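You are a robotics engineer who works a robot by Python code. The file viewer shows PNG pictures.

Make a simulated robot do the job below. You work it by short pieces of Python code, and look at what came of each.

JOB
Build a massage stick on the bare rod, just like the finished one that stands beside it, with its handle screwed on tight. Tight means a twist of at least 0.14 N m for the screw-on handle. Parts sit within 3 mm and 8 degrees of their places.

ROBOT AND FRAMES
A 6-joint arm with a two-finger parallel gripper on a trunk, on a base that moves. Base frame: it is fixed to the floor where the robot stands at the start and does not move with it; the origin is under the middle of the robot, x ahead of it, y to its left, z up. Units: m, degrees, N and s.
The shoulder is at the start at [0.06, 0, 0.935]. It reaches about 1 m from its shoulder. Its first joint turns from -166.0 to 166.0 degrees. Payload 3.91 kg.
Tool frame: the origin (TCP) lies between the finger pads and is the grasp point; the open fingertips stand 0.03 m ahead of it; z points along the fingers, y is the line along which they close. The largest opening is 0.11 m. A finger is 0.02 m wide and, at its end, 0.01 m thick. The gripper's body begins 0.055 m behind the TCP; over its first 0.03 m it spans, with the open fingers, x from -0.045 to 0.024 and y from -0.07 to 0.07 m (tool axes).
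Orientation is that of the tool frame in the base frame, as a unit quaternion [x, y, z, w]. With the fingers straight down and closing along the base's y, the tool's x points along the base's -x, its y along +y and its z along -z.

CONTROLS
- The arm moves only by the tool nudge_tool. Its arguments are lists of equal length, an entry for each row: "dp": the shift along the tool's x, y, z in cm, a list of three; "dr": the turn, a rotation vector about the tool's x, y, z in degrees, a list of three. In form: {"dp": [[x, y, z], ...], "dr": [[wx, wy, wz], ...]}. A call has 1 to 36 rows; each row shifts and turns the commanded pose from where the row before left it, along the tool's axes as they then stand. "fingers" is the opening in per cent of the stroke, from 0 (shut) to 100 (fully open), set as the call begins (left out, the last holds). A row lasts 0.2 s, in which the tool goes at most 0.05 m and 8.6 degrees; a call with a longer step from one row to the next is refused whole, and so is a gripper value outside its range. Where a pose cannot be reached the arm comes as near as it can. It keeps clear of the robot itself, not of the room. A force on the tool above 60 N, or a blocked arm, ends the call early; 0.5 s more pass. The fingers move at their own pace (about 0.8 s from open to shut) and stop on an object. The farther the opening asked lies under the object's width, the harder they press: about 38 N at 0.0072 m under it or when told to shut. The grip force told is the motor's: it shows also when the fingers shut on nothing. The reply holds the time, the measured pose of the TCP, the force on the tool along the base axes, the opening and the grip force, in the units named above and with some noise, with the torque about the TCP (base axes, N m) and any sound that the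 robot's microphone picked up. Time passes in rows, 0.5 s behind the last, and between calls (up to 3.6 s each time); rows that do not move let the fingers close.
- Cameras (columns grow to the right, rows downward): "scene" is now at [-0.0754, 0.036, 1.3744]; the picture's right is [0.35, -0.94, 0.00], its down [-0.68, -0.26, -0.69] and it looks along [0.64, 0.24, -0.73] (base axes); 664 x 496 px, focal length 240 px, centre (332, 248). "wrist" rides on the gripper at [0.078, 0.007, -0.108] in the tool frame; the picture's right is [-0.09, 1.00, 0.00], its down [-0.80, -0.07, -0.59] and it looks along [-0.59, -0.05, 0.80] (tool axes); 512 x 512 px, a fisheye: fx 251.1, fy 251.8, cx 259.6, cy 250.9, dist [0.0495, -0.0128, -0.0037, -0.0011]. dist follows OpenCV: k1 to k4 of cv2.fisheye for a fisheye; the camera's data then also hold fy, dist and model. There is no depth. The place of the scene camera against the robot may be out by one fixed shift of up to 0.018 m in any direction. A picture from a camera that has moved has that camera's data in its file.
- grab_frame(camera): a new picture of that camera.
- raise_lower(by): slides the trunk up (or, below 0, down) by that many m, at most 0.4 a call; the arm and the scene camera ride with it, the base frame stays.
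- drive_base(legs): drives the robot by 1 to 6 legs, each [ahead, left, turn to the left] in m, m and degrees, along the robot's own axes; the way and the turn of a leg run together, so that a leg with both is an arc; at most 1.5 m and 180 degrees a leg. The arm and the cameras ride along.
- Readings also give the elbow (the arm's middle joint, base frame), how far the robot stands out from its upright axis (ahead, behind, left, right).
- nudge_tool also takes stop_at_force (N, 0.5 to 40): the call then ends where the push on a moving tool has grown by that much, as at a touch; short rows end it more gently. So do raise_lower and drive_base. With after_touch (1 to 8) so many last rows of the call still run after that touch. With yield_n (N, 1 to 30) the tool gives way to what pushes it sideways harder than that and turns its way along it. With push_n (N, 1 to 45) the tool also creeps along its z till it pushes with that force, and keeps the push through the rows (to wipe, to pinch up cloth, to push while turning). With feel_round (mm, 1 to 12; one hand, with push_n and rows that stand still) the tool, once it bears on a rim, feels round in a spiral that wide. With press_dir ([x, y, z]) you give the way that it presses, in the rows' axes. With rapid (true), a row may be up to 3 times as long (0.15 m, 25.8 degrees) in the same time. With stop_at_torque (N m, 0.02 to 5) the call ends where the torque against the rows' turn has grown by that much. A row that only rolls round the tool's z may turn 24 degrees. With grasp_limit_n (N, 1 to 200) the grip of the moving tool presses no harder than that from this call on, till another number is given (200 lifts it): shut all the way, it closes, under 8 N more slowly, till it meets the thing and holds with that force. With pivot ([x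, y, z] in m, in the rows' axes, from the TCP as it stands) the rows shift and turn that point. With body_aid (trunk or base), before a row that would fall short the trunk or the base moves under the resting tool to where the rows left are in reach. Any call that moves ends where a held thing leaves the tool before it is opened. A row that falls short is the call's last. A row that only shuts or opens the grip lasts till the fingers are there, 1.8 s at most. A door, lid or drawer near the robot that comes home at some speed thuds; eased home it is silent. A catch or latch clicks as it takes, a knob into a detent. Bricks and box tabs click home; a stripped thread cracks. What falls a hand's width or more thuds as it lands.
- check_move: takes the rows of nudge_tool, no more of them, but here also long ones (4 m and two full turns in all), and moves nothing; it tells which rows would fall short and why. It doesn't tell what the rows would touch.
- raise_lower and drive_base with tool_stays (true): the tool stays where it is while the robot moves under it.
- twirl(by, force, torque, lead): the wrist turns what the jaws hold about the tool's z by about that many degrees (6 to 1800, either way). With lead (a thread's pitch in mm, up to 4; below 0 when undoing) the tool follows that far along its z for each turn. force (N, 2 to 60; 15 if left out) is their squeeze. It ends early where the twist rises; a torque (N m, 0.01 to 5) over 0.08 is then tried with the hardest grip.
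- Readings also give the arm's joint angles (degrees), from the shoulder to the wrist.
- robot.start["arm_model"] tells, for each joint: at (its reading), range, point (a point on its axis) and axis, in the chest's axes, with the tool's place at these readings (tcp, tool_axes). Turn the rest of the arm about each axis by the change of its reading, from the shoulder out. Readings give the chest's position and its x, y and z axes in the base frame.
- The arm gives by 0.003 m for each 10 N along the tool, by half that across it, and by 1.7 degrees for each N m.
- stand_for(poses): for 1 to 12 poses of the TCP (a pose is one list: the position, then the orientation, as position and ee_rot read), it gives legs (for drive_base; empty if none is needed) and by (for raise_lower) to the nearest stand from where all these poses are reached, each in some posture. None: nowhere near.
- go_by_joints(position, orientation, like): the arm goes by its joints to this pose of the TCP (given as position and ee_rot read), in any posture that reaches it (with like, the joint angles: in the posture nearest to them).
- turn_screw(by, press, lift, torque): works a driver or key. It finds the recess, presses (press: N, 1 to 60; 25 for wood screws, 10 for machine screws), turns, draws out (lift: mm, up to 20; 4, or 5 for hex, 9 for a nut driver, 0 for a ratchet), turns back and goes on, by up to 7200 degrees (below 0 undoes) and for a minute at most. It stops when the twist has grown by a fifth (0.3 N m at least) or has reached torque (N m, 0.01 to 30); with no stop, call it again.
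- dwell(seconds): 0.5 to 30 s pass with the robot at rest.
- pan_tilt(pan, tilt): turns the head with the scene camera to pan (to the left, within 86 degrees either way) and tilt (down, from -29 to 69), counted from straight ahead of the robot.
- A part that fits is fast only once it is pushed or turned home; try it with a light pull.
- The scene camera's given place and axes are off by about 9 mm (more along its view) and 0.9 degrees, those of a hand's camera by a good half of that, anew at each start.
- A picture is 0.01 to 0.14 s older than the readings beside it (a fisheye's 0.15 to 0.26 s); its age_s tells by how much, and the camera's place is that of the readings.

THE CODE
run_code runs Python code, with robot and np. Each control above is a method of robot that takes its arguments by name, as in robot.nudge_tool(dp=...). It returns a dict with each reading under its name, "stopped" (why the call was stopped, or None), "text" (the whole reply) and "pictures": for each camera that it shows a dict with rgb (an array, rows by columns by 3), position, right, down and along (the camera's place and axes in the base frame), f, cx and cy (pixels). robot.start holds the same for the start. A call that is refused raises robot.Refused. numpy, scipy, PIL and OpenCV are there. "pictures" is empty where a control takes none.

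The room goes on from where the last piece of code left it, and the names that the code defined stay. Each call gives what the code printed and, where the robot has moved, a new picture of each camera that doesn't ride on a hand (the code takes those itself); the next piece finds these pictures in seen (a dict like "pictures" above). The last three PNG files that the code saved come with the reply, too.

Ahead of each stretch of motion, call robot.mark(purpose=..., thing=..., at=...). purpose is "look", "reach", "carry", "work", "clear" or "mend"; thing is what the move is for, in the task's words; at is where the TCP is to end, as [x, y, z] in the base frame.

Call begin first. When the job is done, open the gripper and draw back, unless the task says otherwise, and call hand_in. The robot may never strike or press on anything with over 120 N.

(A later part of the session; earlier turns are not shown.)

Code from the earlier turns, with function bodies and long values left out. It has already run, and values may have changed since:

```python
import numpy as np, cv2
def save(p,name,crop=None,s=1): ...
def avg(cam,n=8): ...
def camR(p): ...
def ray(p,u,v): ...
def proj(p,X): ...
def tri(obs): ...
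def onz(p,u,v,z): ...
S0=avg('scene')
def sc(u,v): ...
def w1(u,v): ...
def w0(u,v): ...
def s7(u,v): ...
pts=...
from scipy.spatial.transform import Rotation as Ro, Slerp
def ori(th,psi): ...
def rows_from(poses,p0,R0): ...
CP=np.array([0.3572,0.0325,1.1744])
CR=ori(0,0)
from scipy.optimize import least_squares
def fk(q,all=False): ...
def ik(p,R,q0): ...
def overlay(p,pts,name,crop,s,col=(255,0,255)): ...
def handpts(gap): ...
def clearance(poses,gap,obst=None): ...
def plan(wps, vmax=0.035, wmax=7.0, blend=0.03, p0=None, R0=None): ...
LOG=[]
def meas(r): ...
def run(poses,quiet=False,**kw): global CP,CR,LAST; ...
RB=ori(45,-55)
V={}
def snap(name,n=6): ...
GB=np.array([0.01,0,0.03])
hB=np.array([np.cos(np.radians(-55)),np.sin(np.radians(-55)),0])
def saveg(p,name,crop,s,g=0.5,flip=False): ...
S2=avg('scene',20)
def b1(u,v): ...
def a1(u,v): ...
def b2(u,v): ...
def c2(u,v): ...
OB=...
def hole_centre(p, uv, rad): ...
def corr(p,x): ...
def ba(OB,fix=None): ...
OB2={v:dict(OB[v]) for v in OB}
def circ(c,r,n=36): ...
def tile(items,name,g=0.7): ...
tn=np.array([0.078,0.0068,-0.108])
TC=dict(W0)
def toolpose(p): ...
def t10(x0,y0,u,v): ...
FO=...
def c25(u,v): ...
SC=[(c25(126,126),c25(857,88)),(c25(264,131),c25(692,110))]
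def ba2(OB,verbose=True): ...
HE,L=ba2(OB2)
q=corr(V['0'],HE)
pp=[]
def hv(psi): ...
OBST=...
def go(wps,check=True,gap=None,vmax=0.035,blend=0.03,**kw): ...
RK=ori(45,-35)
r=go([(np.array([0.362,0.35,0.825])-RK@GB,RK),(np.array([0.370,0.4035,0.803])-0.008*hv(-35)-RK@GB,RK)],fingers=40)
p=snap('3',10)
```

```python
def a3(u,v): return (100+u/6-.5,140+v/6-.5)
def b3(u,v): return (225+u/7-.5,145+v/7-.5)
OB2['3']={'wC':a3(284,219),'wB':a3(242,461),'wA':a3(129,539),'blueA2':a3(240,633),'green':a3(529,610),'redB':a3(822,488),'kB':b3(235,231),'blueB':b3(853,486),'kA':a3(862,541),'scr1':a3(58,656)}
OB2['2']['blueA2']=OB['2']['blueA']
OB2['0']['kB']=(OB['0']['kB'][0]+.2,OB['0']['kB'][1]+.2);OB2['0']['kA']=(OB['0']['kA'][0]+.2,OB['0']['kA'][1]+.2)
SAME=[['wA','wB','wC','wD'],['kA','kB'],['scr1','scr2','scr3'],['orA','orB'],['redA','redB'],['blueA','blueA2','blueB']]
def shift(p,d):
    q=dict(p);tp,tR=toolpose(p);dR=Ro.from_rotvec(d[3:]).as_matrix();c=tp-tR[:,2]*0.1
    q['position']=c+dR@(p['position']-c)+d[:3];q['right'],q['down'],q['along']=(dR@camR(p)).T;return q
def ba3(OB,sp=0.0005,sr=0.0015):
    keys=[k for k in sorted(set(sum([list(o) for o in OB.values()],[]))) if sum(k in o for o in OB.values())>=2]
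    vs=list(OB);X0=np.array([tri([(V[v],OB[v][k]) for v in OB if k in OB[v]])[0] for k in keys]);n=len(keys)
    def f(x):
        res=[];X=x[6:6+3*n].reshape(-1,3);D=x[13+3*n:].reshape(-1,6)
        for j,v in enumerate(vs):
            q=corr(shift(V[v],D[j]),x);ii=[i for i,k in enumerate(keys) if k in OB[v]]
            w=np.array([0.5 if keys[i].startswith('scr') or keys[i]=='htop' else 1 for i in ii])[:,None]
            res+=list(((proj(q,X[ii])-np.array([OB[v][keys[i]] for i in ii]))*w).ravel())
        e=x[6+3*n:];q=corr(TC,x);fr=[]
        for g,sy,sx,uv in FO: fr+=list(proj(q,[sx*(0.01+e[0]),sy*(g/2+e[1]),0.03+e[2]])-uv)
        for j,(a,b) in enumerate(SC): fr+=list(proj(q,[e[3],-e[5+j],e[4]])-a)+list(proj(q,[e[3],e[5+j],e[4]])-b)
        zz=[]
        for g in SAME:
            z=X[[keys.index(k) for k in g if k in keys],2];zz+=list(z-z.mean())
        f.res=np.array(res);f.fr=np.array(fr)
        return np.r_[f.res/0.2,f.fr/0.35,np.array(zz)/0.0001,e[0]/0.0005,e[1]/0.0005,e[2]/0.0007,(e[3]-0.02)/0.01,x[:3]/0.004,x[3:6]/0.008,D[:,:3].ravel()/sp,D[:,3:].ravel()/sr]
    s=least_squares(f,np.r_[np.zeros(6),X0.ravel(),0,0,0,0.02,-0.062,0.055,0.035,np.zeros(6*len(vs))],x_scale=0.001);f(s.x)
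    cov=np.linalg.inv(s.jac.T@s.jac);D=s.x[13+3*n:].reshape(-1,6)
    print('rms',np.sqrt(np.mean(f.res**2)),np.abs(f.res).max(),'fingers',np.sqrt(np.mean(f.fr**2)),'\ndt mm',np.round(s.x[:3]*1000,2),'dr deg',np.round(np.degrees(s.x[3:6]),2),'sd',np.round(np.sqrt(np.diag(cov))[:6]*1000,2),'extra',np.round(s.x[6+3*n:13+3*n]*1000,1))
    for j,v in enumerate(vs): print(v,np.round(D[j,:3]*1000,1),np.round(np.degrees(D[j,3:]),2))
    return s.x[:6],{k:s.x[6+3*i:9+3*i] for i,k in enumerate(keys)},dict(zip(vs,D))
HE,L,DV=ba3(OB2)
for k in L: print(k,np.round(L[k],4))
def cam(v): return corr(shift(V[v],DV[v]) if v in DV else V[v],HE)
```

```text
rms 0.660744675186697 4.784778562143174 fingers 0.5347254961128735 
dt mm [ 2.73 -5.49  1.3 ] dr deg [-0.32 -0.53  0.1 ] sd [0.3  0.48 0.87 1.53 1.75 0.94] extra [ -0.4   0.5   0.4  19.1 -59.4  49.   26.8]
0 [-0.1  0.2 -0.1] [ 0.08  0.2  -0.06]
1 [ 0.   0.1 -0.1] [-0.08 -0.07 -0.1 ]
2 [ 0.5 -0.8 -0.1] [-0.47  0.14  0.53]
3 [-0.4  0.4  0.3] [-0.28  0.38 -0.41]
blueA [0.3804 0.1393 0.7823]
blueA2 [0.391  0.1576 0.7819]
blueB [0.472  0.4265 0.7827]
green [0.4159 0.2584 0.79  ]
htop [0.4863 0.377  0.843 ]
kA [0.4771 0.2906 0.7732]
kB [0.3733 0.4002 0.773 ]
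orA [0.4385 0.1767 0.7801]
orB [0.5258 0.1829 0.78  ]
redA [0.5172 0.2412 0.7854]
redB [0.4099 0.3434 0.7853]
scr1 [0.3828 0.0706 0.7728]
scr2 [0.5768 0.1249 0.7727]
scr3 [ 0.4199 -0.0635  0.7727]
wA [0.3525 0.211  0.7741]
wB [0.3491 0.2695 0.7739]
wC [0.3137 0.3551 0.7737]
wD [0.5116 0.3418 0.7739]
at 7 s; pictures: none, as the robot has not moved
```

```python
for v in OB2:
    q=cam(v);print(v,{k:np.round(proj(q,L[k])-OB2[v][k],1).tolist() for k in OB2[v] if k in L})
OB3={v:{k:u for k,u in OB2[v].items() if k!='blueA2'} for v in OB2}
HE,L,DV=ba3(OB3)
for k in L: print(k,np.round(L[k],4))
for v in OB3:
    q=cam(v);print(v,{k:np.round(proj(q,L[k])-OB2[v][k],1).tolist() for k in OB3[v] if k in L})
for v in '23': print(onz(cam(v),*OB2[v]['blueA2'],L['blueA'][2]))
print(tri([(cam(v),OB2[v]['blueA2']) for v in '23']))
```

```text
0 {'blueA': [-0.6, 0.4], 'orA': [0.2, 0.2], 'orB': [-0.2, -0.2], 'redA': [-0.2, -0.1], 'green': [0.1, -0.2], 'redB': [-0.0, -0.0], 'blueB': [-0.9, -0.1], 'wA': [0.2, 0.3], 'wB': [0.0, -0.2], 'wC': [0.7, -0.3], 'wD': [-0.0, -0.1], 'kA': [-0.1, -0.1], 'kB': [0.6, 0.2], 'htop': [0.0, 0.0], 'scr1': [0.8, 0.0], 'scr2': [0.6, 0.1], 'scr3': [0.3, -0.0]}
1 {'blueA': [0.2, -0.4], 'orA': [0.3, 0.2], 'orB': [-0.2, -0.1], 'redA': [-0.1, 0.2], 'green': [0.1, -0.4], 'redB': [0.2, 0.0], 'blueB': [-0.4, 0.2], 'wA': [0.2, 0.3], 'wB': [-0.4, -0.4], 'wD': [0.0, 0.0], 'kA': [0.1, 0.1], 'scr1': [-0.2, 0.7], 'scr2': [0.3, 0.2], 'scr3': [-0.2, 0.3], 'htop': [-0.0, -0.0]}
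2 {'orA': [-0.3, -0.1], 'orB': [0.3, 0.2], 'redA': [0.1, -0.3], 'green': [-0.3, 0.0], 'wA': [-1.0, -0.2], 'kA': [-0.2, -0.2], 'scr1': [-1.3, 0.0], 'scr2': [-0.5, 0.3], 'blueA2': [2.3, 0.8]}
3 {'wC': [0.0, 0.5], 'wB': [0.7, 0.1], 'wA': [2.0, -0.3], 'blueA2': [-4.8, 0.5], 'green': [0.7, 0.3], 'redB': [-0.1, 0.2], 'kB': [-0.1, 0.2], 'blueB': [0.3, -1.3], 'kA': [0.3, -0.0], 'scr1': [1.9, -1.3]}
rms 0.13960610754381433 0.4374105533235024 fingers 0.2519366009040356 
dt mm [ 2.07 -4.53 -0.13] dr deg [-0.12 -0.34  0.45] sd [0.3  0.48 0.87 1.54 1.75 0.97] extra [ -0.4   0.8  -0.1  22.7 -63.3  46.3  25.4]
0 [-0.2 -0.  -0.2] [-0.01  0.07 -0.03]
1 [ 0.2 -0.2  0.3] [-0.03 -0.04 -0.13]
2 [-0.   0.1 -0.6] [-0.12  0.14  0.22]
3 [0.1 0.1 0.4] [ 0.04 -0.07 -0.04]
blueA [0.3789 0.1415 0.7865]
blueB [0.4716 0.4291 0.7865]
green [0.4171 0.2605 0.7896]
htop [0.4872 0.3792 0.8449]
kA [0.4783 0.2933 0.7739]
kB [0.3743 0.4021 0.7739]
orA [0.4387 0.1782 0.7795]
orB [0.527  0.1842 0.7795]
redA [0.5179 0.2431 0.7861]
redB [0.4106 0.3461 0.7861]
scr1 [0.383  0.0716 0.7708]
scr2 [0.579  0.1255 0.7708]
scr3 [ 0.4198 -0.063   0.7708]
wA [0.3522 0.213  0.7733]
wB [0.3499 0.2723 0.7734]
wC [0.3148 0.3567 0.7734]
wD [0.514  0.3451 0.7733]
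0 {'blueA': [0.0, 0.0], 'orA': [-0.0, 0.0], 'orB': [-0.4, -0.2], 'redA': [-0.1, -0.1], 'green': [-0.1, 0.0], 'redB': [0.1, -0.1], 'blueB': [-0.2, -0.3], 'wA': [0.1, 0.0], 'wB': [-0.0, -0.0], 'wC': [-0.1, -0.1], 'wD': [0.0, 0.2], 'kA': [0.1, 0.1], 'kB': [0.2, 0.3], 'htop': [0.2, 0.1], 'scr1': [0.5, -0.0], 'scr2': [0.2, 0.3], 'scr3': [0.2, -0.1]}
1 {'blueA': [-0.0, -0.0], 'orA': [0.1, -0.0], 'orB': [-0.4, -0.2], 'redA': [-0.1, 0.1], 'green': [0.0, -0.1], 'redB': [0.0, 0.0], 'blueB': [-0.0, 0.1], 'wA': [0.1, -0.1], 'wB': [-0.1, -0.0], 'wD': [-0.0, -0.1], 'kA': [0.3, 0.2], 'scr1': [-0.0, 0.4], 'scr2': [0.1, 0.1], 'scr3': [-0.2, 0.2], 'htop': [-0.1, -0.0]}
2 {'orA': [-0.0, 0.1], 'orB': [0.4, 0.0], 'redA': [0.1, -0.1], 'green': [-0.1, -0.0], 'wA': [-0.0, 0.1], 'kA': [-0.1, -0.1], 'scr1': [-0.1, 0.3], 'scr2': [-0.3, -0.3]}
3 {'wC': [0.0, -0.0], 'wB': [0.1, -0.0], 'wA': [-0.1, -0.0], 'green': [0.2, 0.2], 'redB': [-0.0, 0.1], 'kB': [-0.1, -0.0], 'blueB': [0.1, 0.1], 'kA': [-0.2, -0.0], 'scr1': [-0.3, -0.8]}
[0.3816447  0.16893894 0.78647187]
[0.384245   0.19773512 0.78647187]
(array([0.4038905 , 0.14403938, 0.7731583 ]), [array([5.6, 3.1]), array([-2.8, -1.7])])
at 7 s; pictures: none, as the robot has not moved
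```

```python
SO={k:v[0] for k,v in pts.items() if k in L}
def fitscene(S,SO):
    ks=list(SO)
    def f(x): return np.r_[(proj(corr(S,x),np.array([L[k] for k in ks]))-np.array([SO[k] for k in ks])).ravel()/0.3,x[:3]/0.015,x[3:]/0.016]
    s=least_squares(f,np.zeros(6),x_scale=.001);print(np.round(s.x,4),np.round(s.fun[:-6]*.3,1));return s.x
HS=fitscene(S0,SO)
S3=avg('scene',10);q=corr(S3,HS)
overlay(q,[L[k] for k in L]+[[0.3816,0.169,0.7865],[0.3842,0.1977,0.7865]],'a.png',(295,220,375,300),10)
```

```text
[ 0.0008 -0.0119  0.0017 -0.0084  0.0086 -0.0061] [-0.1  0.   0.4  0.   0.3  0.  -0.3 -0.2  0.   0.  -0.1 -0.2 -0.1 -0.
 -0.1 -0.  -0.   0.1 -0.1 -0.1 -0.  -0.   0.1 -0.1 -0.1 -0.2  0.2  0.8
  0.  -0.1 -0.   0.1]
at 7 s; pictures: a.png
```

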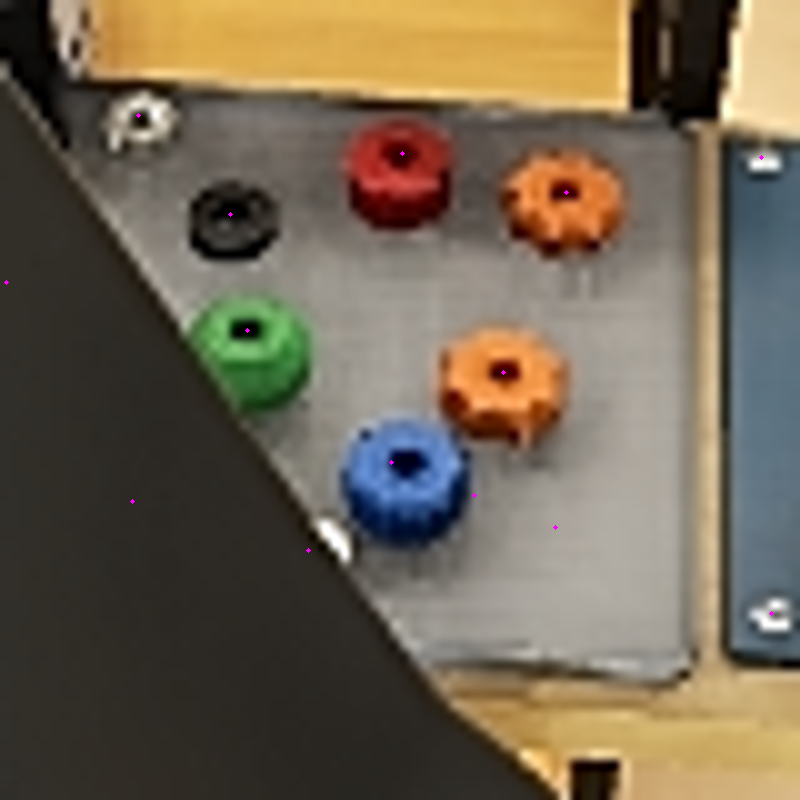

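```python
print('blueA now',onz(q,295+406/10-.5,220+462/10-.5,0.7865))
def radius_from(p,c,uv):
    d=ray(p,*uv);d2=d[:2]/np.linalg.norm(d[:2]);w=c[:2]-p['position'][:2];return abs(w[0]*d2[1]-w[1]*d2[0])
def z_on_cyl(p,c,r,uv):
    d=ray(p,*uv);o=p['position'][:2]-c[:2];a=d[:2]@d[:2];b=o@d[:2];t=(-b-np.sqrt(b*b-a*(o@o-r*r)))/a;return p['position'][2]+t*d[2]
q=cam('3')
rk=[radius_from(q,L['kB'],b3(77,185)),radius_from(q,L['kB'],b3(386,180))];print('black r',rk,[z_on_cyl(q,L['kB'],np.mean(rk),uv) for uv in (b3(235,80),b3(235,143))])
rw=[radius_from(q,L['wC'],a3(171,213)),radius_from(q,L['wC'],a3(398,222))];print('white r',rw,[z_on_cyl(q,L['wC'],np.mean(rw),uv) for uv in (a3(284,92),a3(284,163))])
rr=[radius_from(q,L['redB'],a3(702,420)),radius_from(q,L['redB'],a3(935,420))];print('red r',rr,[z_on_cyl(q,L['redB'],np.mean(rr),uv) for uv in (a3(820,321),a3(820,437))])
rb=[radius_from(q,L['blueB'],b3(703,420)),radius_from(q,L['blueB'],b3(985,400))];print('blue r',rb,[z_on_cyl(q,L['blueB'],np.mean(rb),uv) for uv in (b3(845,298),b3(845,420))])
print('hole r',radius_from(q,L['kB'],b3(166,234)),radius_from(q,L['kB'],b3(305,230)),radius_from(q,L['wC'],a3(235,217)),radius_from(q,L['wC'],a3(333,221)))
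q=cam('2')
print('green r',radius_from(q,L['green'],b2(755,420)),radius_from(q,L['green'],b2(1070,410)),'orange',radius_from(q,L['orA'],b2(464,670)),radius_from(q,L['orA'],b2(684,660)))
print('white hole',radius_from(q,L['wA'],b2(237,399)),radius_from(q,L['wA'],b2(333,399)),'z',z_on_cyl(q,L['wA'],np.mean(rw),b2(282,272)))
# rod
RT=tri([(cam('0'),OB['0']['rodtop']),(corr(S2,HS),(370+228/7-.5,140+478/7-.5))]);print('rod top',RT)
RBs=tri([(cam('1'),a1(276,487)),(cam('2'),c2(343,566)),(cam('0'),w0(285,258))]);print('rod base',RBs)
print('rod r',radius_from(q,RBs[0],c2(326,640)),radius_from(q,RBs[0],c2(366,640)))
```

```text
blueA now [0.38628269 0.19341472 0.7865    ]
black r [np.float64(0.015242437143029225), np.float64(0.015313873948605686)] [np.float64(0.7656153864786522), np.float64(0.7722227708691655)]
white r [np.float64(0.012505938505093843), np.float64(0.012631675441946398)] [np.float64(0.7647219593317148), np.float64(0.7730836477319336)]
red r [np.float64(0.01801774543228646), np.float64(0.01796851332049336)] [np.float64(0.7658759536519987), np.float64(0.7835459789485939)]
blue r [np.float64(0.019089861413219528), np.float64(0.01937041755666609)] [np.float64(0.7669943795538786), np.float64(0.7829996209053891)]
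hole r 0.006722098582666175 0.006924150348492253 0.005450978062876068 0.005409914834486135
green r 0.02035409924255576 0.020072722846949238 orange 0.021299745195972247 0.02063789762952463
white hole 0.005537270658244171 0.005751024573652369 z 0.7643020098391533
rod top (array([0.42109432, 0.04147459, 1.03210376]), [array([ 0.9, -0.1]), array([0.5, 0.1])])
rod base (array([0.42171511, 0.03994843, 0.85284114]), [array([ 0.5, -1.8]), array([-0.4,  1.1]), array([-0.4,  0.9])])
rod r 0.004203848534234111 0.0046101906799322495
at 7 s; pictures: none, as the robot has not moved
```

```python
def actual(v):
    return toolpose(shift(V[v],DV[v]) if v in DV else V[v])
tp,tR=actual('3');off=tp-CP;print(off,np.degrees(Ro.from_matrix(tR@CR.T).as_rotvec()))
tgt=np.r_[L['kB'][:2],0.7662]-RK@GB-off
r=go([(tgt+[0,0,0.015],RK),(tgt,RK)],vmax=0.012,blend=0.006,stop_at_force=4)
p=snap('4');saveg(p,'a.png',(180,150,340,310),6,0.6);tp,tR=toolpose(p);print('corner',tp+tR@GB)
```

```text
[-0.0009116  -0.00057256  0.00043492] [-0.01736229  0.11741712  0.28246123]
6 {'redB': 0.026, 'blueB': 0.05}
t 9.5 pos [0.3633 0.4111 0.7935] err mm [-0.3  0.3 -0.5] rot err [-0.13  0.19  0.16] F [-0.4, 0.7, 0.5] M [-0.03, -0.02, 0.02] gap 0.0435 0.0 stopped None
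corner [0.37386094 0.40315587 0.76673484]
at 10 s; pictures: scene, a.png
```

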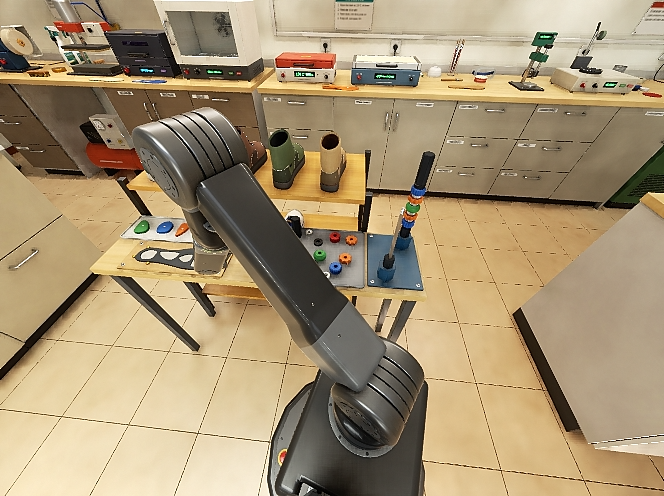

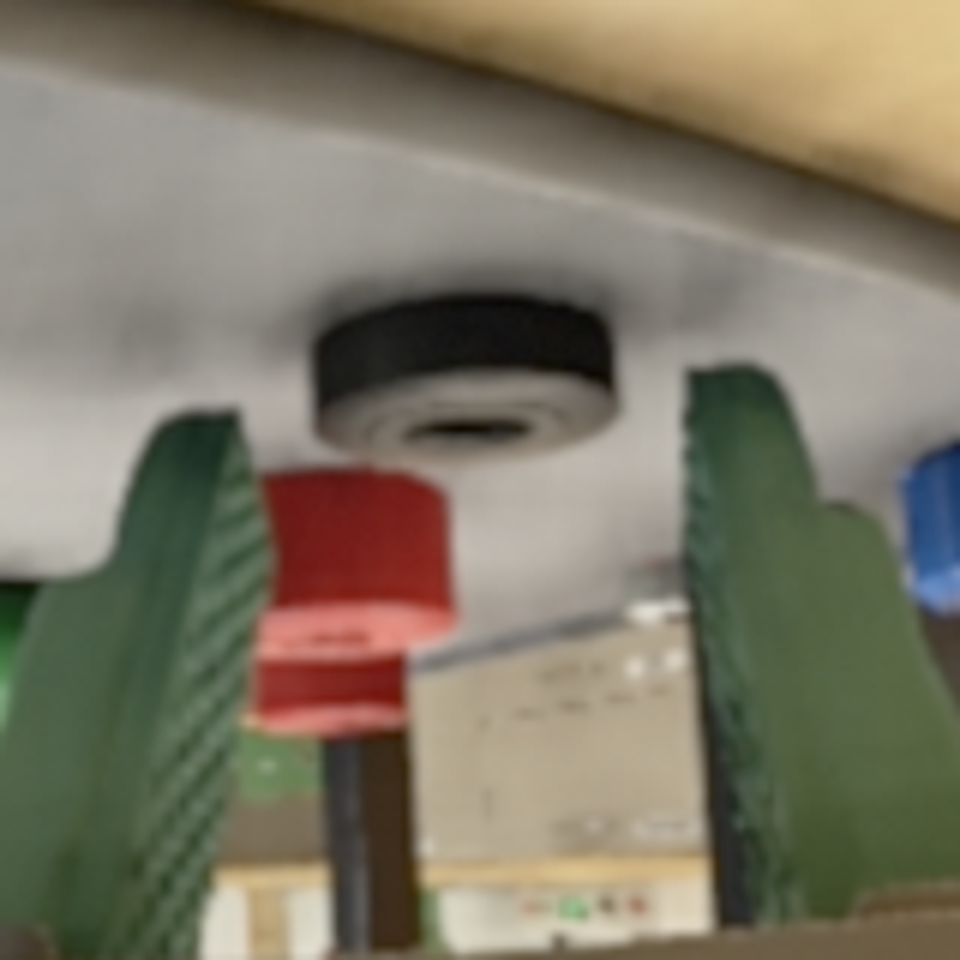

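```python
q=cam('4');tp,tR=toolpose(V['4'])
c=L['kB']
P=np.vstack([circ([c[0],c[1],0.7656],.0152),circ([c[0],c[1],0.7722],.0152),circ(c,.0068,16),[tp+tR@np.array([sx*.0096,sy*(.0435/2+.0008),.03]) for sx in(-1,1) for sy in(-1,1)],circ(L['redB'],.005,10)])
overlay(q,P,'a.png',(200,180,320,270),9)
print(tp+tR@GB,q['position'])
```

```text
[0.37386094 0.40315587 0.76673484] [0.25910872 0.4943216  0.8120702 ]
at 10 s; pictures: a.png
```

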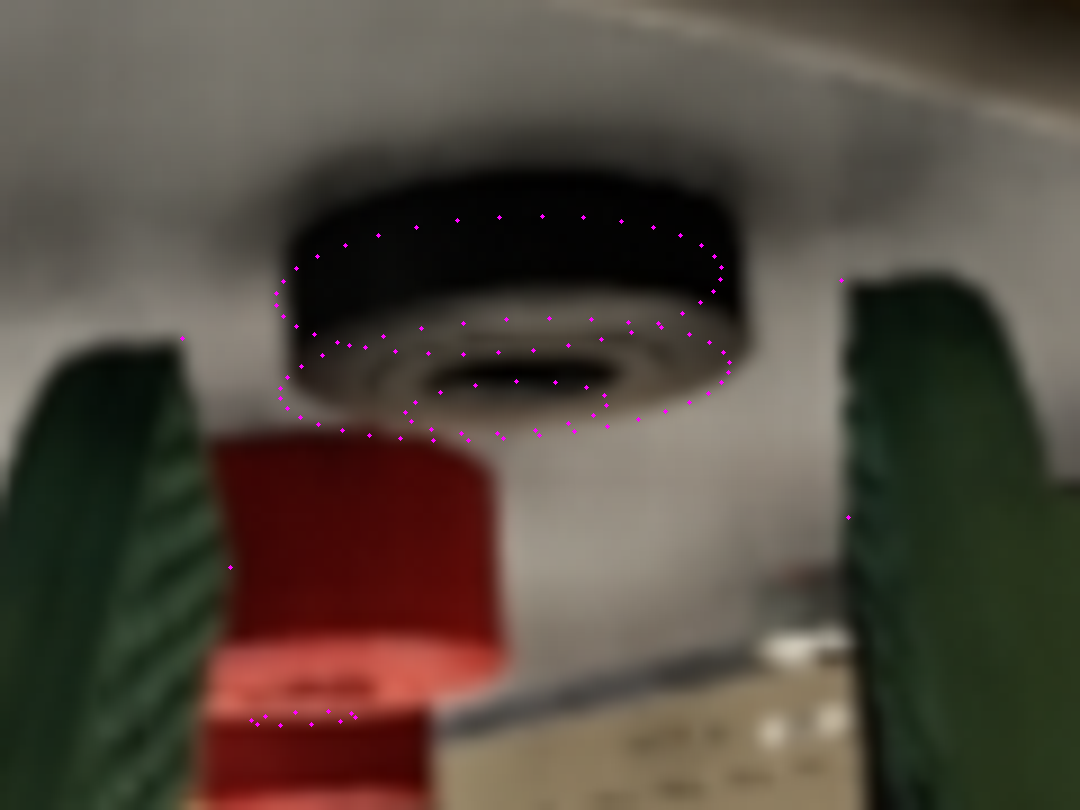

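```python
r=robot.dwell(seconds=0.5);LAST=r;print(r['position'],r['ft_force'])
p=snap('4b');q=cam('4b');tp,tR=toolpose(p)
P=np.vstack([circ([c[0],c[1],0.7656],.0152),circ([c[0],c[1],0.7722],.0152),circ(c,.0068,16),[tp+tR@np.array([sx*.0096,sy*(.0435/2+.0008),.03]) for sx in(-1,1) for sy in(-1,1)],circ(L['redB'],.005,10)])
overlay(q,P,'a.png',(200,180,320,270),9)
print(tp+tR@GB,q['position'],p['age_s'])
```

```text
[0.3632, 0.4111, 0.7935] [-0.5, 0.0, 0.0]
[0.37367914 0.40310859 0.76668291] [0.25890702 0.49422317 0.81207073] 0.224
at 10 s; pictures: scene, a.png
```

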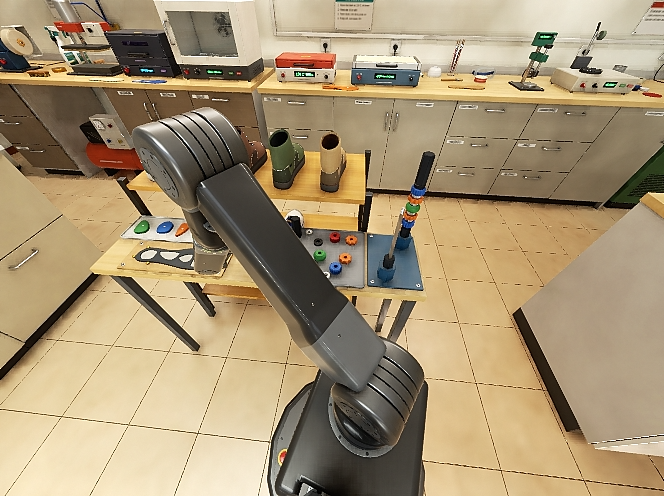

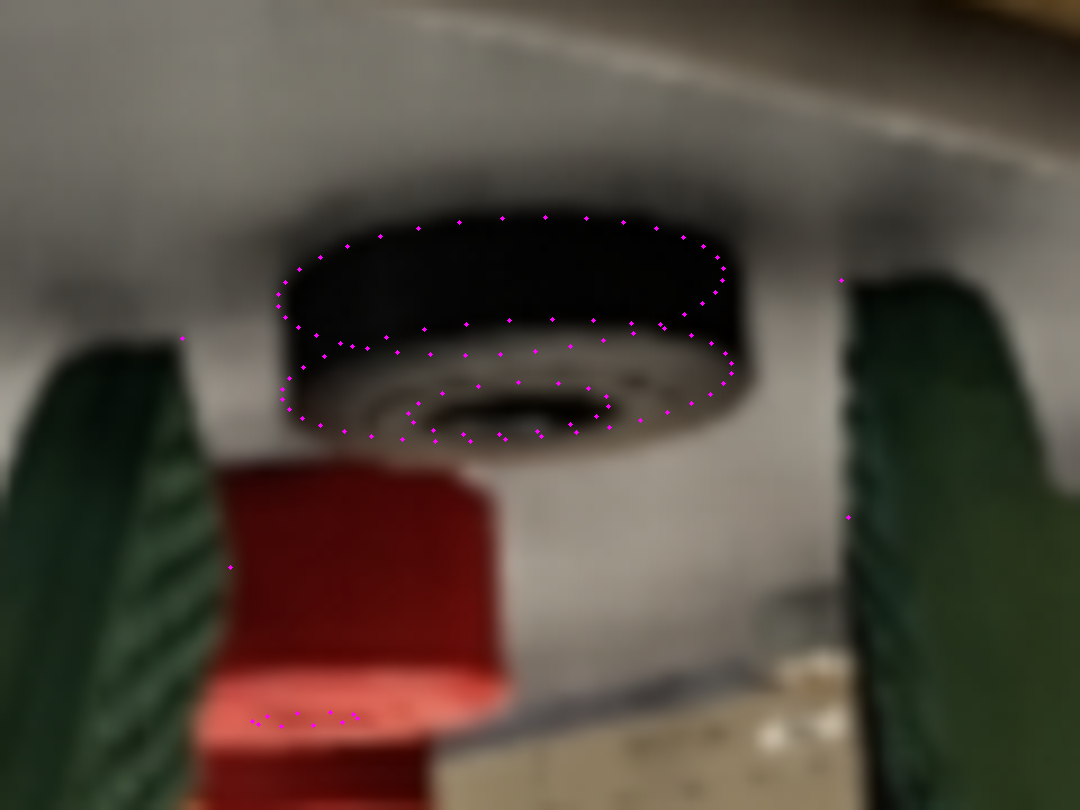

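```python
def still(n=1): return [(CP.copy(),CR.copy())]*n
r=run(still(2),fingers=0)
p=snap('5');saveg(p,'a.png',(200,180,320,270),9,0.6);tp,tR=toolpose(p);print(tp+tR@GB)
```

```text
t 11.6 pos [0.3628 0.4106 0.793 ] err mm [-0.8 -0.2 -1. ] rot err [-0.2  -0.06  0.15] F [-0.5, -0.2, 0.2] M [-0.03, -0.04, 0.0] gap 0.0302 38.2 stopped None
[0.37300939 0.40261015 0.76449087]
at 12 s; pictures: scene, a.png
```

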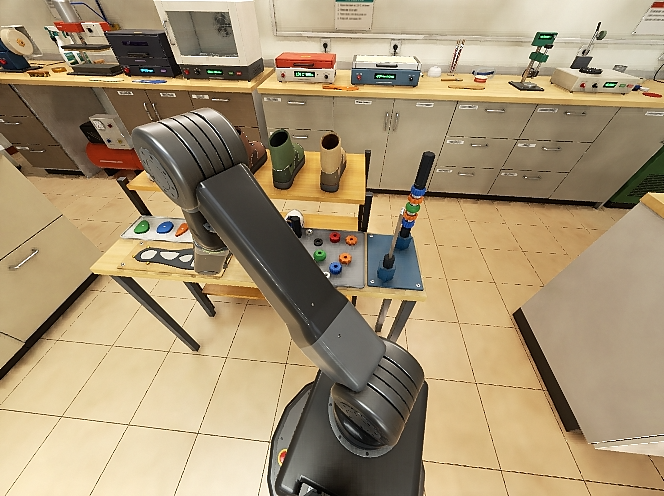

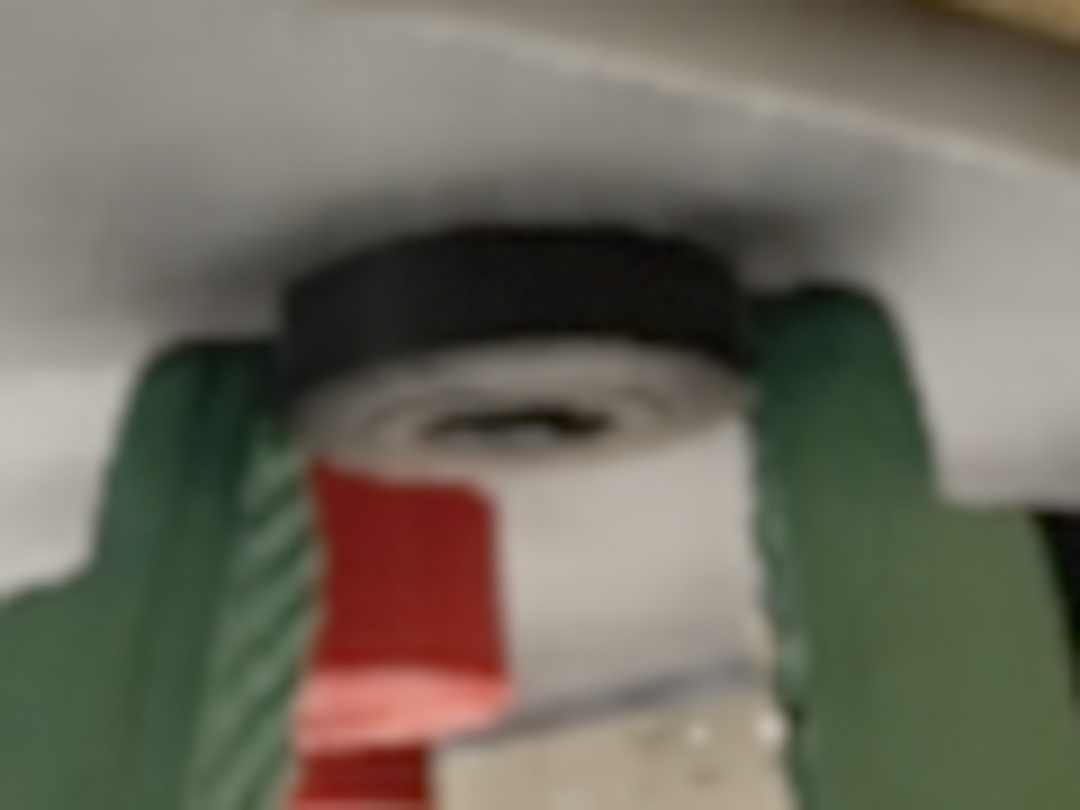

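```python
def flow(a,b,uvs,w=10):
    A=np.asarray(a['rgb'],np.float32).mean(2).astype(np.uint8);B=np.asarray(b['rgb'],np.float32).mean(2).astype(np.uint8)
    p1,st,er=cv2.calcOpticalFlowPyrLK(A,B,np.float32(uvs).reshape(-1,1,2),None,winSize=(2*w+1,2*w+1),maxLevel=1)
    return p1.reshape(-1,2)-np.array(uvs)
save(V['5'],'a.png',None,2)
a,b=cam('4b'),cam('5')
for k in ['wC','wB','blueB','green','wA']:
    uv=proj(a,L[k]);print(k,np.round(uv),'pred',np.round(proj(b,L[k])-uv,2),'seen',np.round(flow(a,b,[uv])[0],2))
for uv in [(400,250),(60,300),(480,215),(30,330)]:
    X=a['position']+ray(a,*uv)*2;print(uv,'pred',np.round(proj(b,X)-uv,2),'seen',np.round(flow(a,b,[uv])[0],2))
for r in LOG[-2:]: print(r['joint angles'],r['position'],r['ee_rot'],r['chest position'])
for v in('4','4b','5'): tp,tR=toolpose(V[v]);print(v,np.round(tp,4),np.round(np.degrees(Ro.from_matrix(tR@CR.T).as_rotvec()),2),V[v]['mp'])
```

```text
wC [130. 226.] pred [1.33 4.05] seen [0.84 1.13]
wB [130. 252.] pred [1.11 2.31] seen [0.12 0.46]
blueB [353. 251.] pred [1.21 2.01] seen [0.32 0.27]
green [183. 272.] pred [1.13 1.63] seen [13.04 -1.41]
wA [112. 259.] pred [1.01 1.84] seen [-0.12  0.37]
(400, 250) pred [ 0.47 -0.87] seen [-0.07 -1.4 ]
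(60, 300) pred [ 0.66 -0.11] seen [-0.27 -0.38]
(480, 215) pred [ 0.47 -0.86] seen [0.56 0.45]
(30, 330) pred [0.78 0.02] seen [ 0.08 -0.29]
[-74.2, 53.2, 0.0, 90.9, -47.9, 64.0, 141.8] [0.3633, 0.4111, 0.7935] [0.276, 0.882, -0.116, 0.364] [0.0004, 0.0022, 0.9353]
[-74.3, 53.2, 0.0, 91.0, -48.1, 64.0, 142.2] [0.3628, 0.4106, 0.793] [0.276, 0.881, -0.116, 0.366] [0.0003, 0.0022, 0.9353]
4 [0.3623 0.4113 0.795 ] [-0.11  0.17  0.18] [0.3633 0.4111 0.7935]
4b [0.3622 0.4112 0.795 ] [-0.09  0.18  0.2 ] [0.3632 0.4111 0.7935]
5 [0.3614 0.4108 0.7927] [-0.16 -0.07  0.08] [0.3628 0.4106 0.793 ]
at 12 s; pictures: a.png
```

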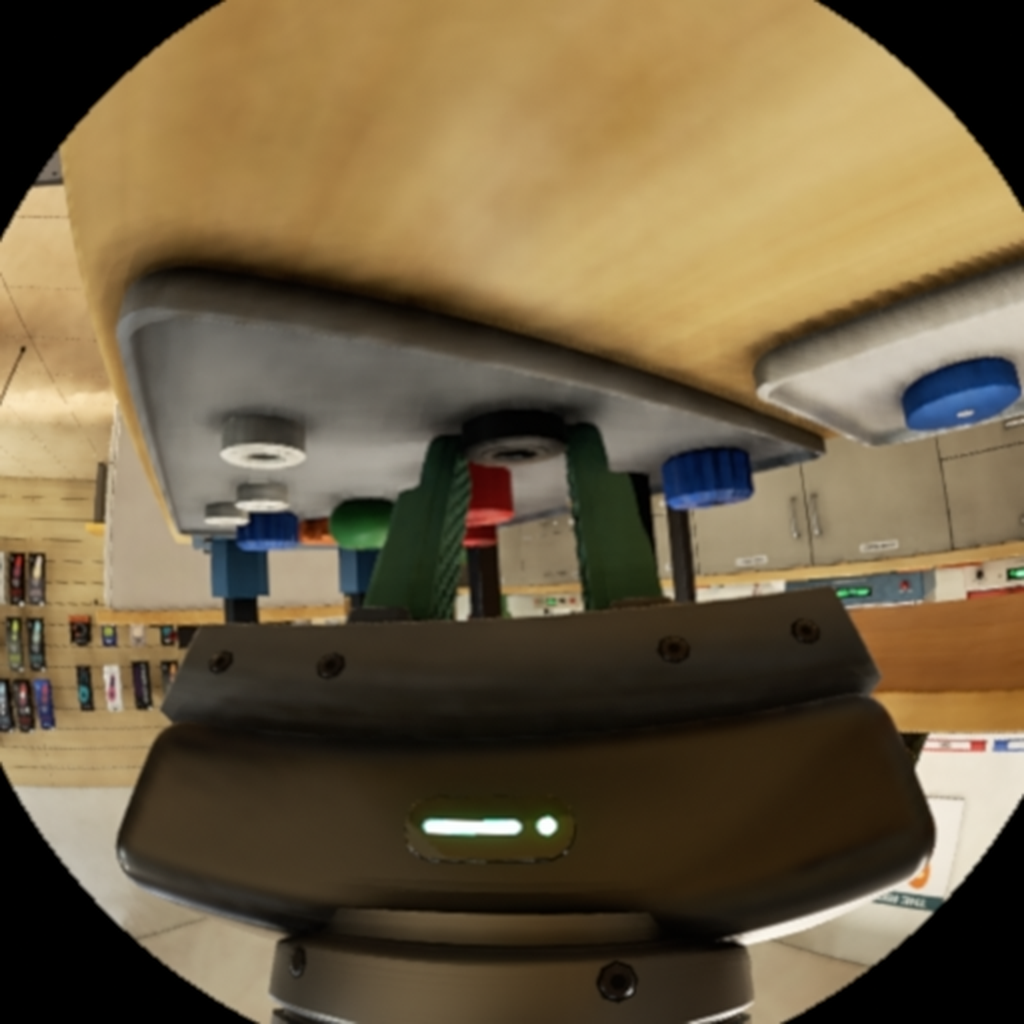

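```python
ROD=np.array([0.4215,0.0405]);ZT=1.032
OBST['rod']=(0.4215,0.0405,0.76,1.032,0.005);OBST['sock']=(0.4215,0.0405,0.76,0.853,0.028)
def carry_path(cz,end,R1):
    c0=CP+CR@GB
    return [(CP+[0,0,0.05],CR),(np.r_[end[:2]-0.075*hB[:2],end[2]+0.004]-R1@GB,R1),(end-R1@GB,R1)]
def go2(wps,n_still=2,**kw):
    path=plan(wps,vmax=kw.pop('vmax',0.035),blend=kw.pop('blend',0.03));path=path+[path[-1]]*n_still
    print(len(path),{k:float(v) for k,v in clearance(path,kw.pop('gap',None) or LAST['finger_gap']).items() if v<0.04})
    dp,dr=rows_from(path,CP,CR);t=robot.check_move(dp=dp,dr=dr)['text']
    if 'every row' not in t: print(t);raise RuntimeError('short')
    return run(path,**kw)
end=np.r_[ROD+[0.001,0],ZT+0.012]
robot.mark(purpose='carry',thing='first black spacer',at=(np.r_[ROD,0.855]-RB@GB).tolist())
r=go2(carry_path(0,end,RB),n_still=1)
p=snap('6',10);save(p,'a.png',None,2);saveg(p,'b.png',(200,150,320,270),8,0.6)
S6=avg('scene',10);save(S6,'c.png',(370,140,450,300),6)
```

```text
18 {'rod': 0.015, 'redB': 0.026}
t 15.8 pos [0.4133 0.0504 1.0705] err mm [-1.1 -1.7 -1.8] rot err [-0.33  0.01  0.34] F [0.0, 0.0, -0.5] M [-0.03, 0.0, -0.02] gap 0.0302 37.6 stopped None
at 16 s; pictures: scene, a.png, b.png, c.png
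```

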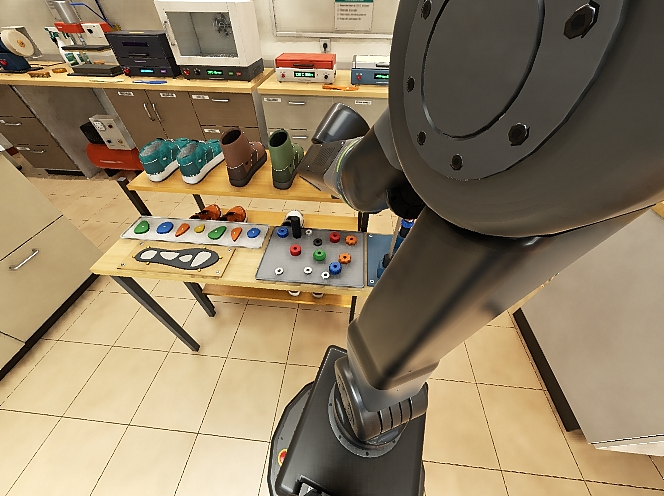

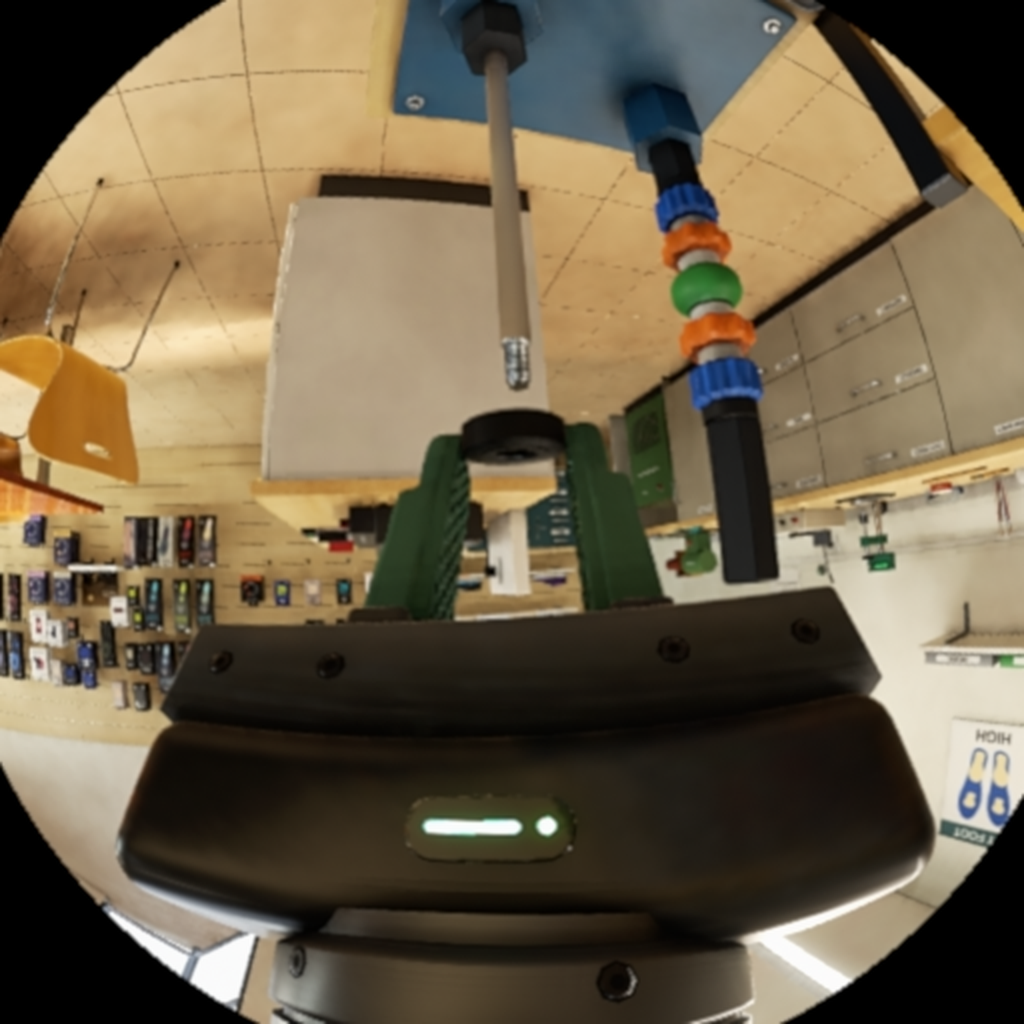

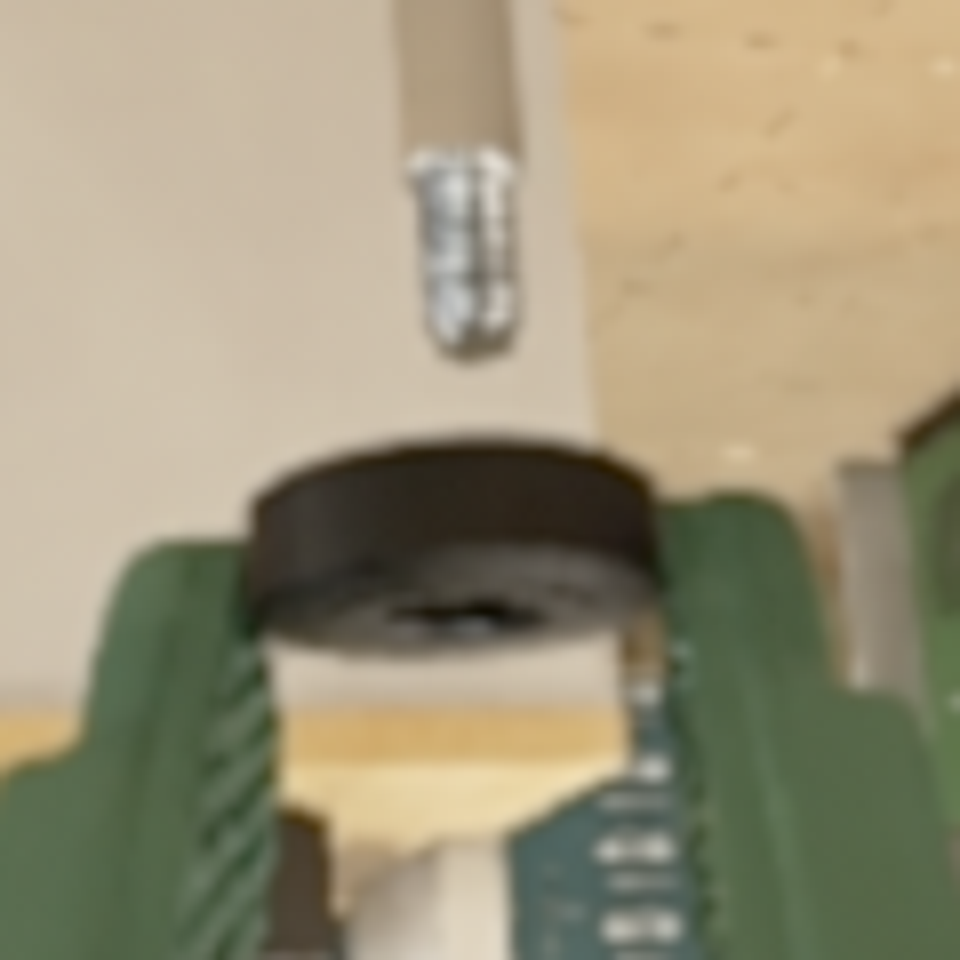

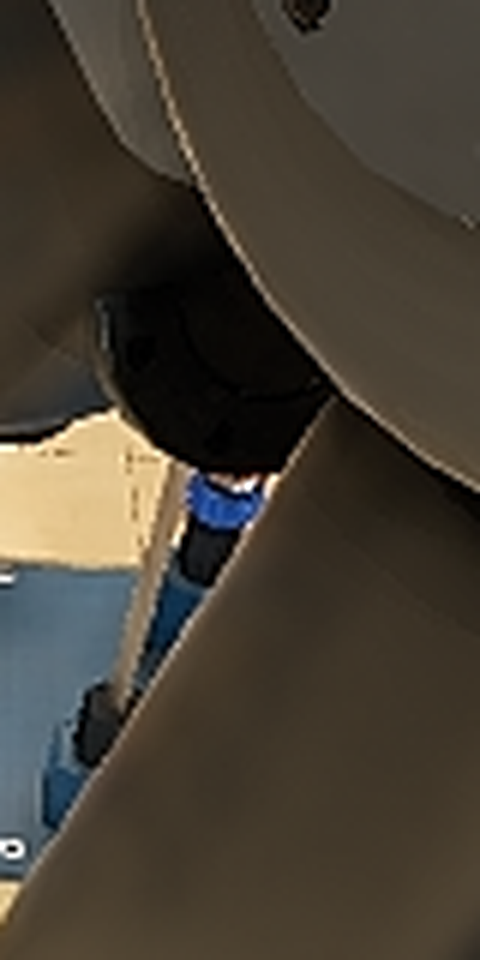

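```python
p=V['6']
saveg(p,'a.png',(300,35,410,300),4.5,0.55,flip=True)
saveg(p,'b.png',(190,0,400,100),5,0.55)
saveg(V['1'],'c.png',(195,130,250,230),10,0.55)
```

```text
at 16 s; pictures: a.png, b.png, c.png
```

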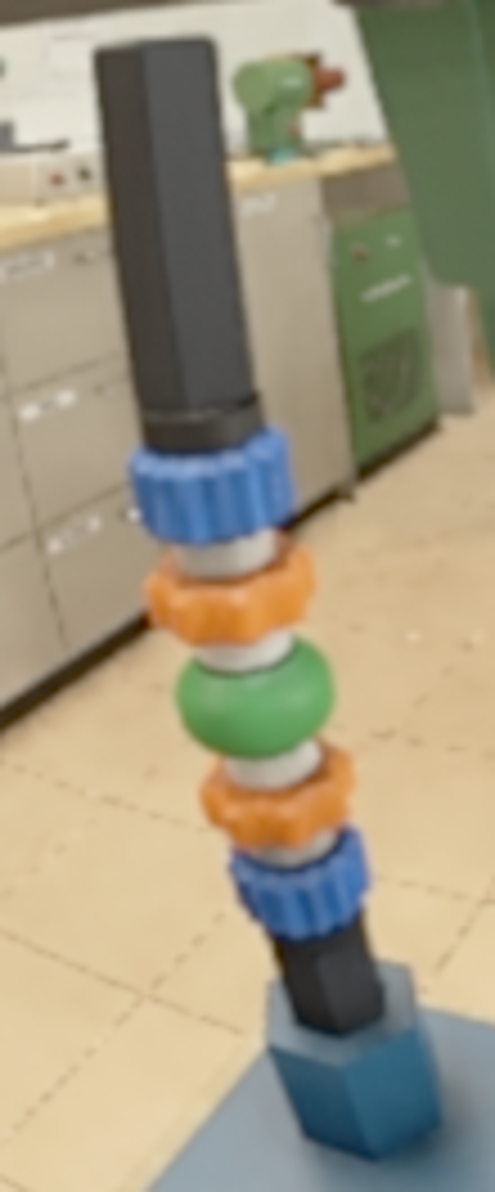

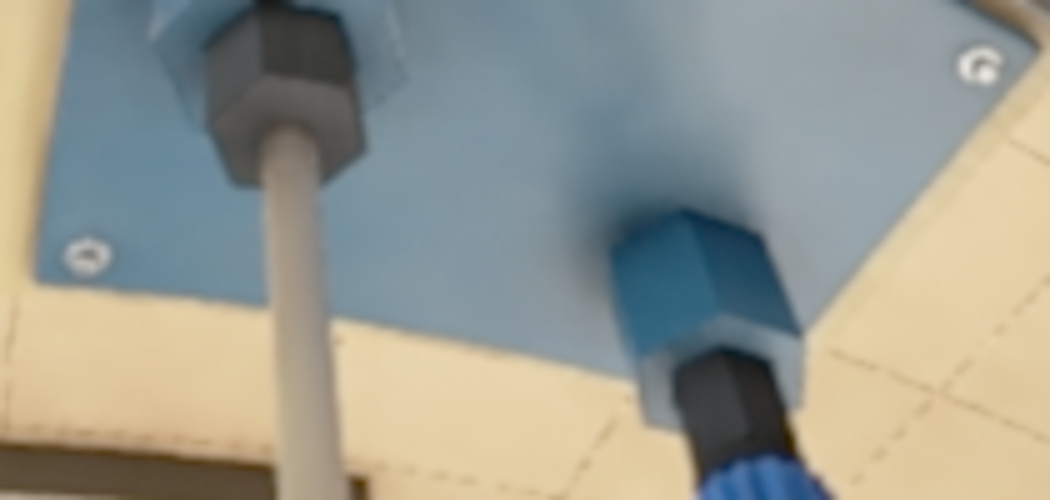

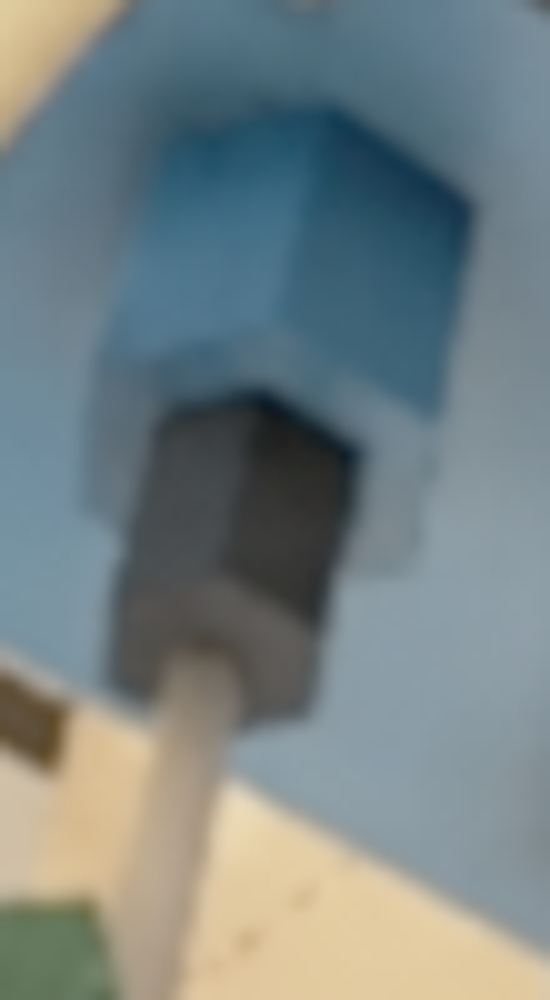

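```python
def b6(u,v): return (190+u/5-.5,v/5-.5)
def e6(u,v): return (200+u/8-.5,150+v/8-.5)
OB3['6']={'scr2':b6(980,65),'scr3':b6(88,256),'rodbase':b6(289,136),'rodtop':e6(472,348)}
OB3['1']['rodbase']=t10(195,130,215,655);OB3['2']['rodbase']=c2(342,568);OB3['0']['rodbase']=w0(283,256)
HE,L,DV=ba3(OB3,sp=0.0008,sr=0.0025)
for k in L: print(k,np.round(L[k],4))
for v in OB3:
    q=cam(v);print(v,{k:np.round(proj(q,L[k])-OB3[v][k],1).tolist() for k in OB3[v] if k.startswith('rod') or v=='6'})
HS=fitscene(S0,{k:v[0] for k,v in pts.items() if k in L and k!='rodtop'})
print(proj(corr(S2,HS),L['rodtop']),(370+228/7-.5,140+478/7-.5))
```

```text
rms 0.16531049123535665 0.9342854400291003 fingers 0.24827606392115367 
dt mm [ 2.19 -4.39 -0.28] dr deg [-0.1  -0.39  0.45] sd [0.36 0.49 0.88 1.83 2.1  1.  ] extra [ -0.4   0.8  -0.2  22.3 -63.2  46.6  25.5]
0 [ 0.1 -0.3 -0.6] [0.02 0.06 0.02]
1 [-0.1 -0.5  0.2] [-0.   -0.07 -0.2 ]
2 [-0.1 -0.  -0.8] [-0.21  0.16  0.25]
3 [0.2 0.1 0.3] [ 0.06 -0.06 -0.05]
6 [-0.1  0.7  0.9] [-0.05  0.14 -0.01]
blueA [0.3788 0.1412 0.7862]
blueB [0.4719 0.429  0.7863]
green [0.4172 0.2603 0.7893]
htop [0.4872 0.3786 0.8451]
kA [0.4784 0.2931 0.7736]
kB [0.3746 0.4019 0.7736]
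orA [0.4387 0.1778 0.7793]
orB [0.527  0.1839 0.7794]
redA [0.518  0.2427 0.7859]
redB [0.4108 0.346  0.7858]
rodbase [0.4216 0.0403 0.8522]
rodtop [0.4215 0.0401 1.0313]
scr1 [0.3828 0.0713 0.7708]
scr2 [0.5784 0.1253 0.7708]
scr3 [ 0.4191 -0.0629  0.7708]
wA [0.3521 0.2127 0.7731]
wB [0.3499 0.2721 0.7732]
wC [0.3149 0.3565 0.7731]
wD [0.5142 0.3448 0.7731]
0 {'rodtop': [-0.1, -0.2], 'rodbase': [0.2, 0.9]}
1 {'rodbase': [-0.2, -0.2]}
2 {'rodbase': [-0.1, 0.0]}
3 {}
6 {'scr2': [0.0, 0.3], 'scr3': [0.2, 0.3], 'rodbase': [-0.2, -0.2], 'rodtop': [0.1, 0.1]}
[ 0.0017 -0.0113  0.0019 -0.008   0.0079 -0.0051] [-0.1  0.   0.4  0.   0.3 -0.  -0.3 -0.3 -0.   0.  -0.1 -0.2 -0.1 -0.
 -0.1 -0.  -0.1  0.1 -0.1 -0.1  0.  -0.   0.1 -0.1 -0.1 -0.2  0.2  0.8
  0.  -0.2 -0.1  0.1]
[402.85609424 207.95372343] (402.07142857142856, 207.78571428571428)
at 16 s; pictures: none, as the robot has not moved
```

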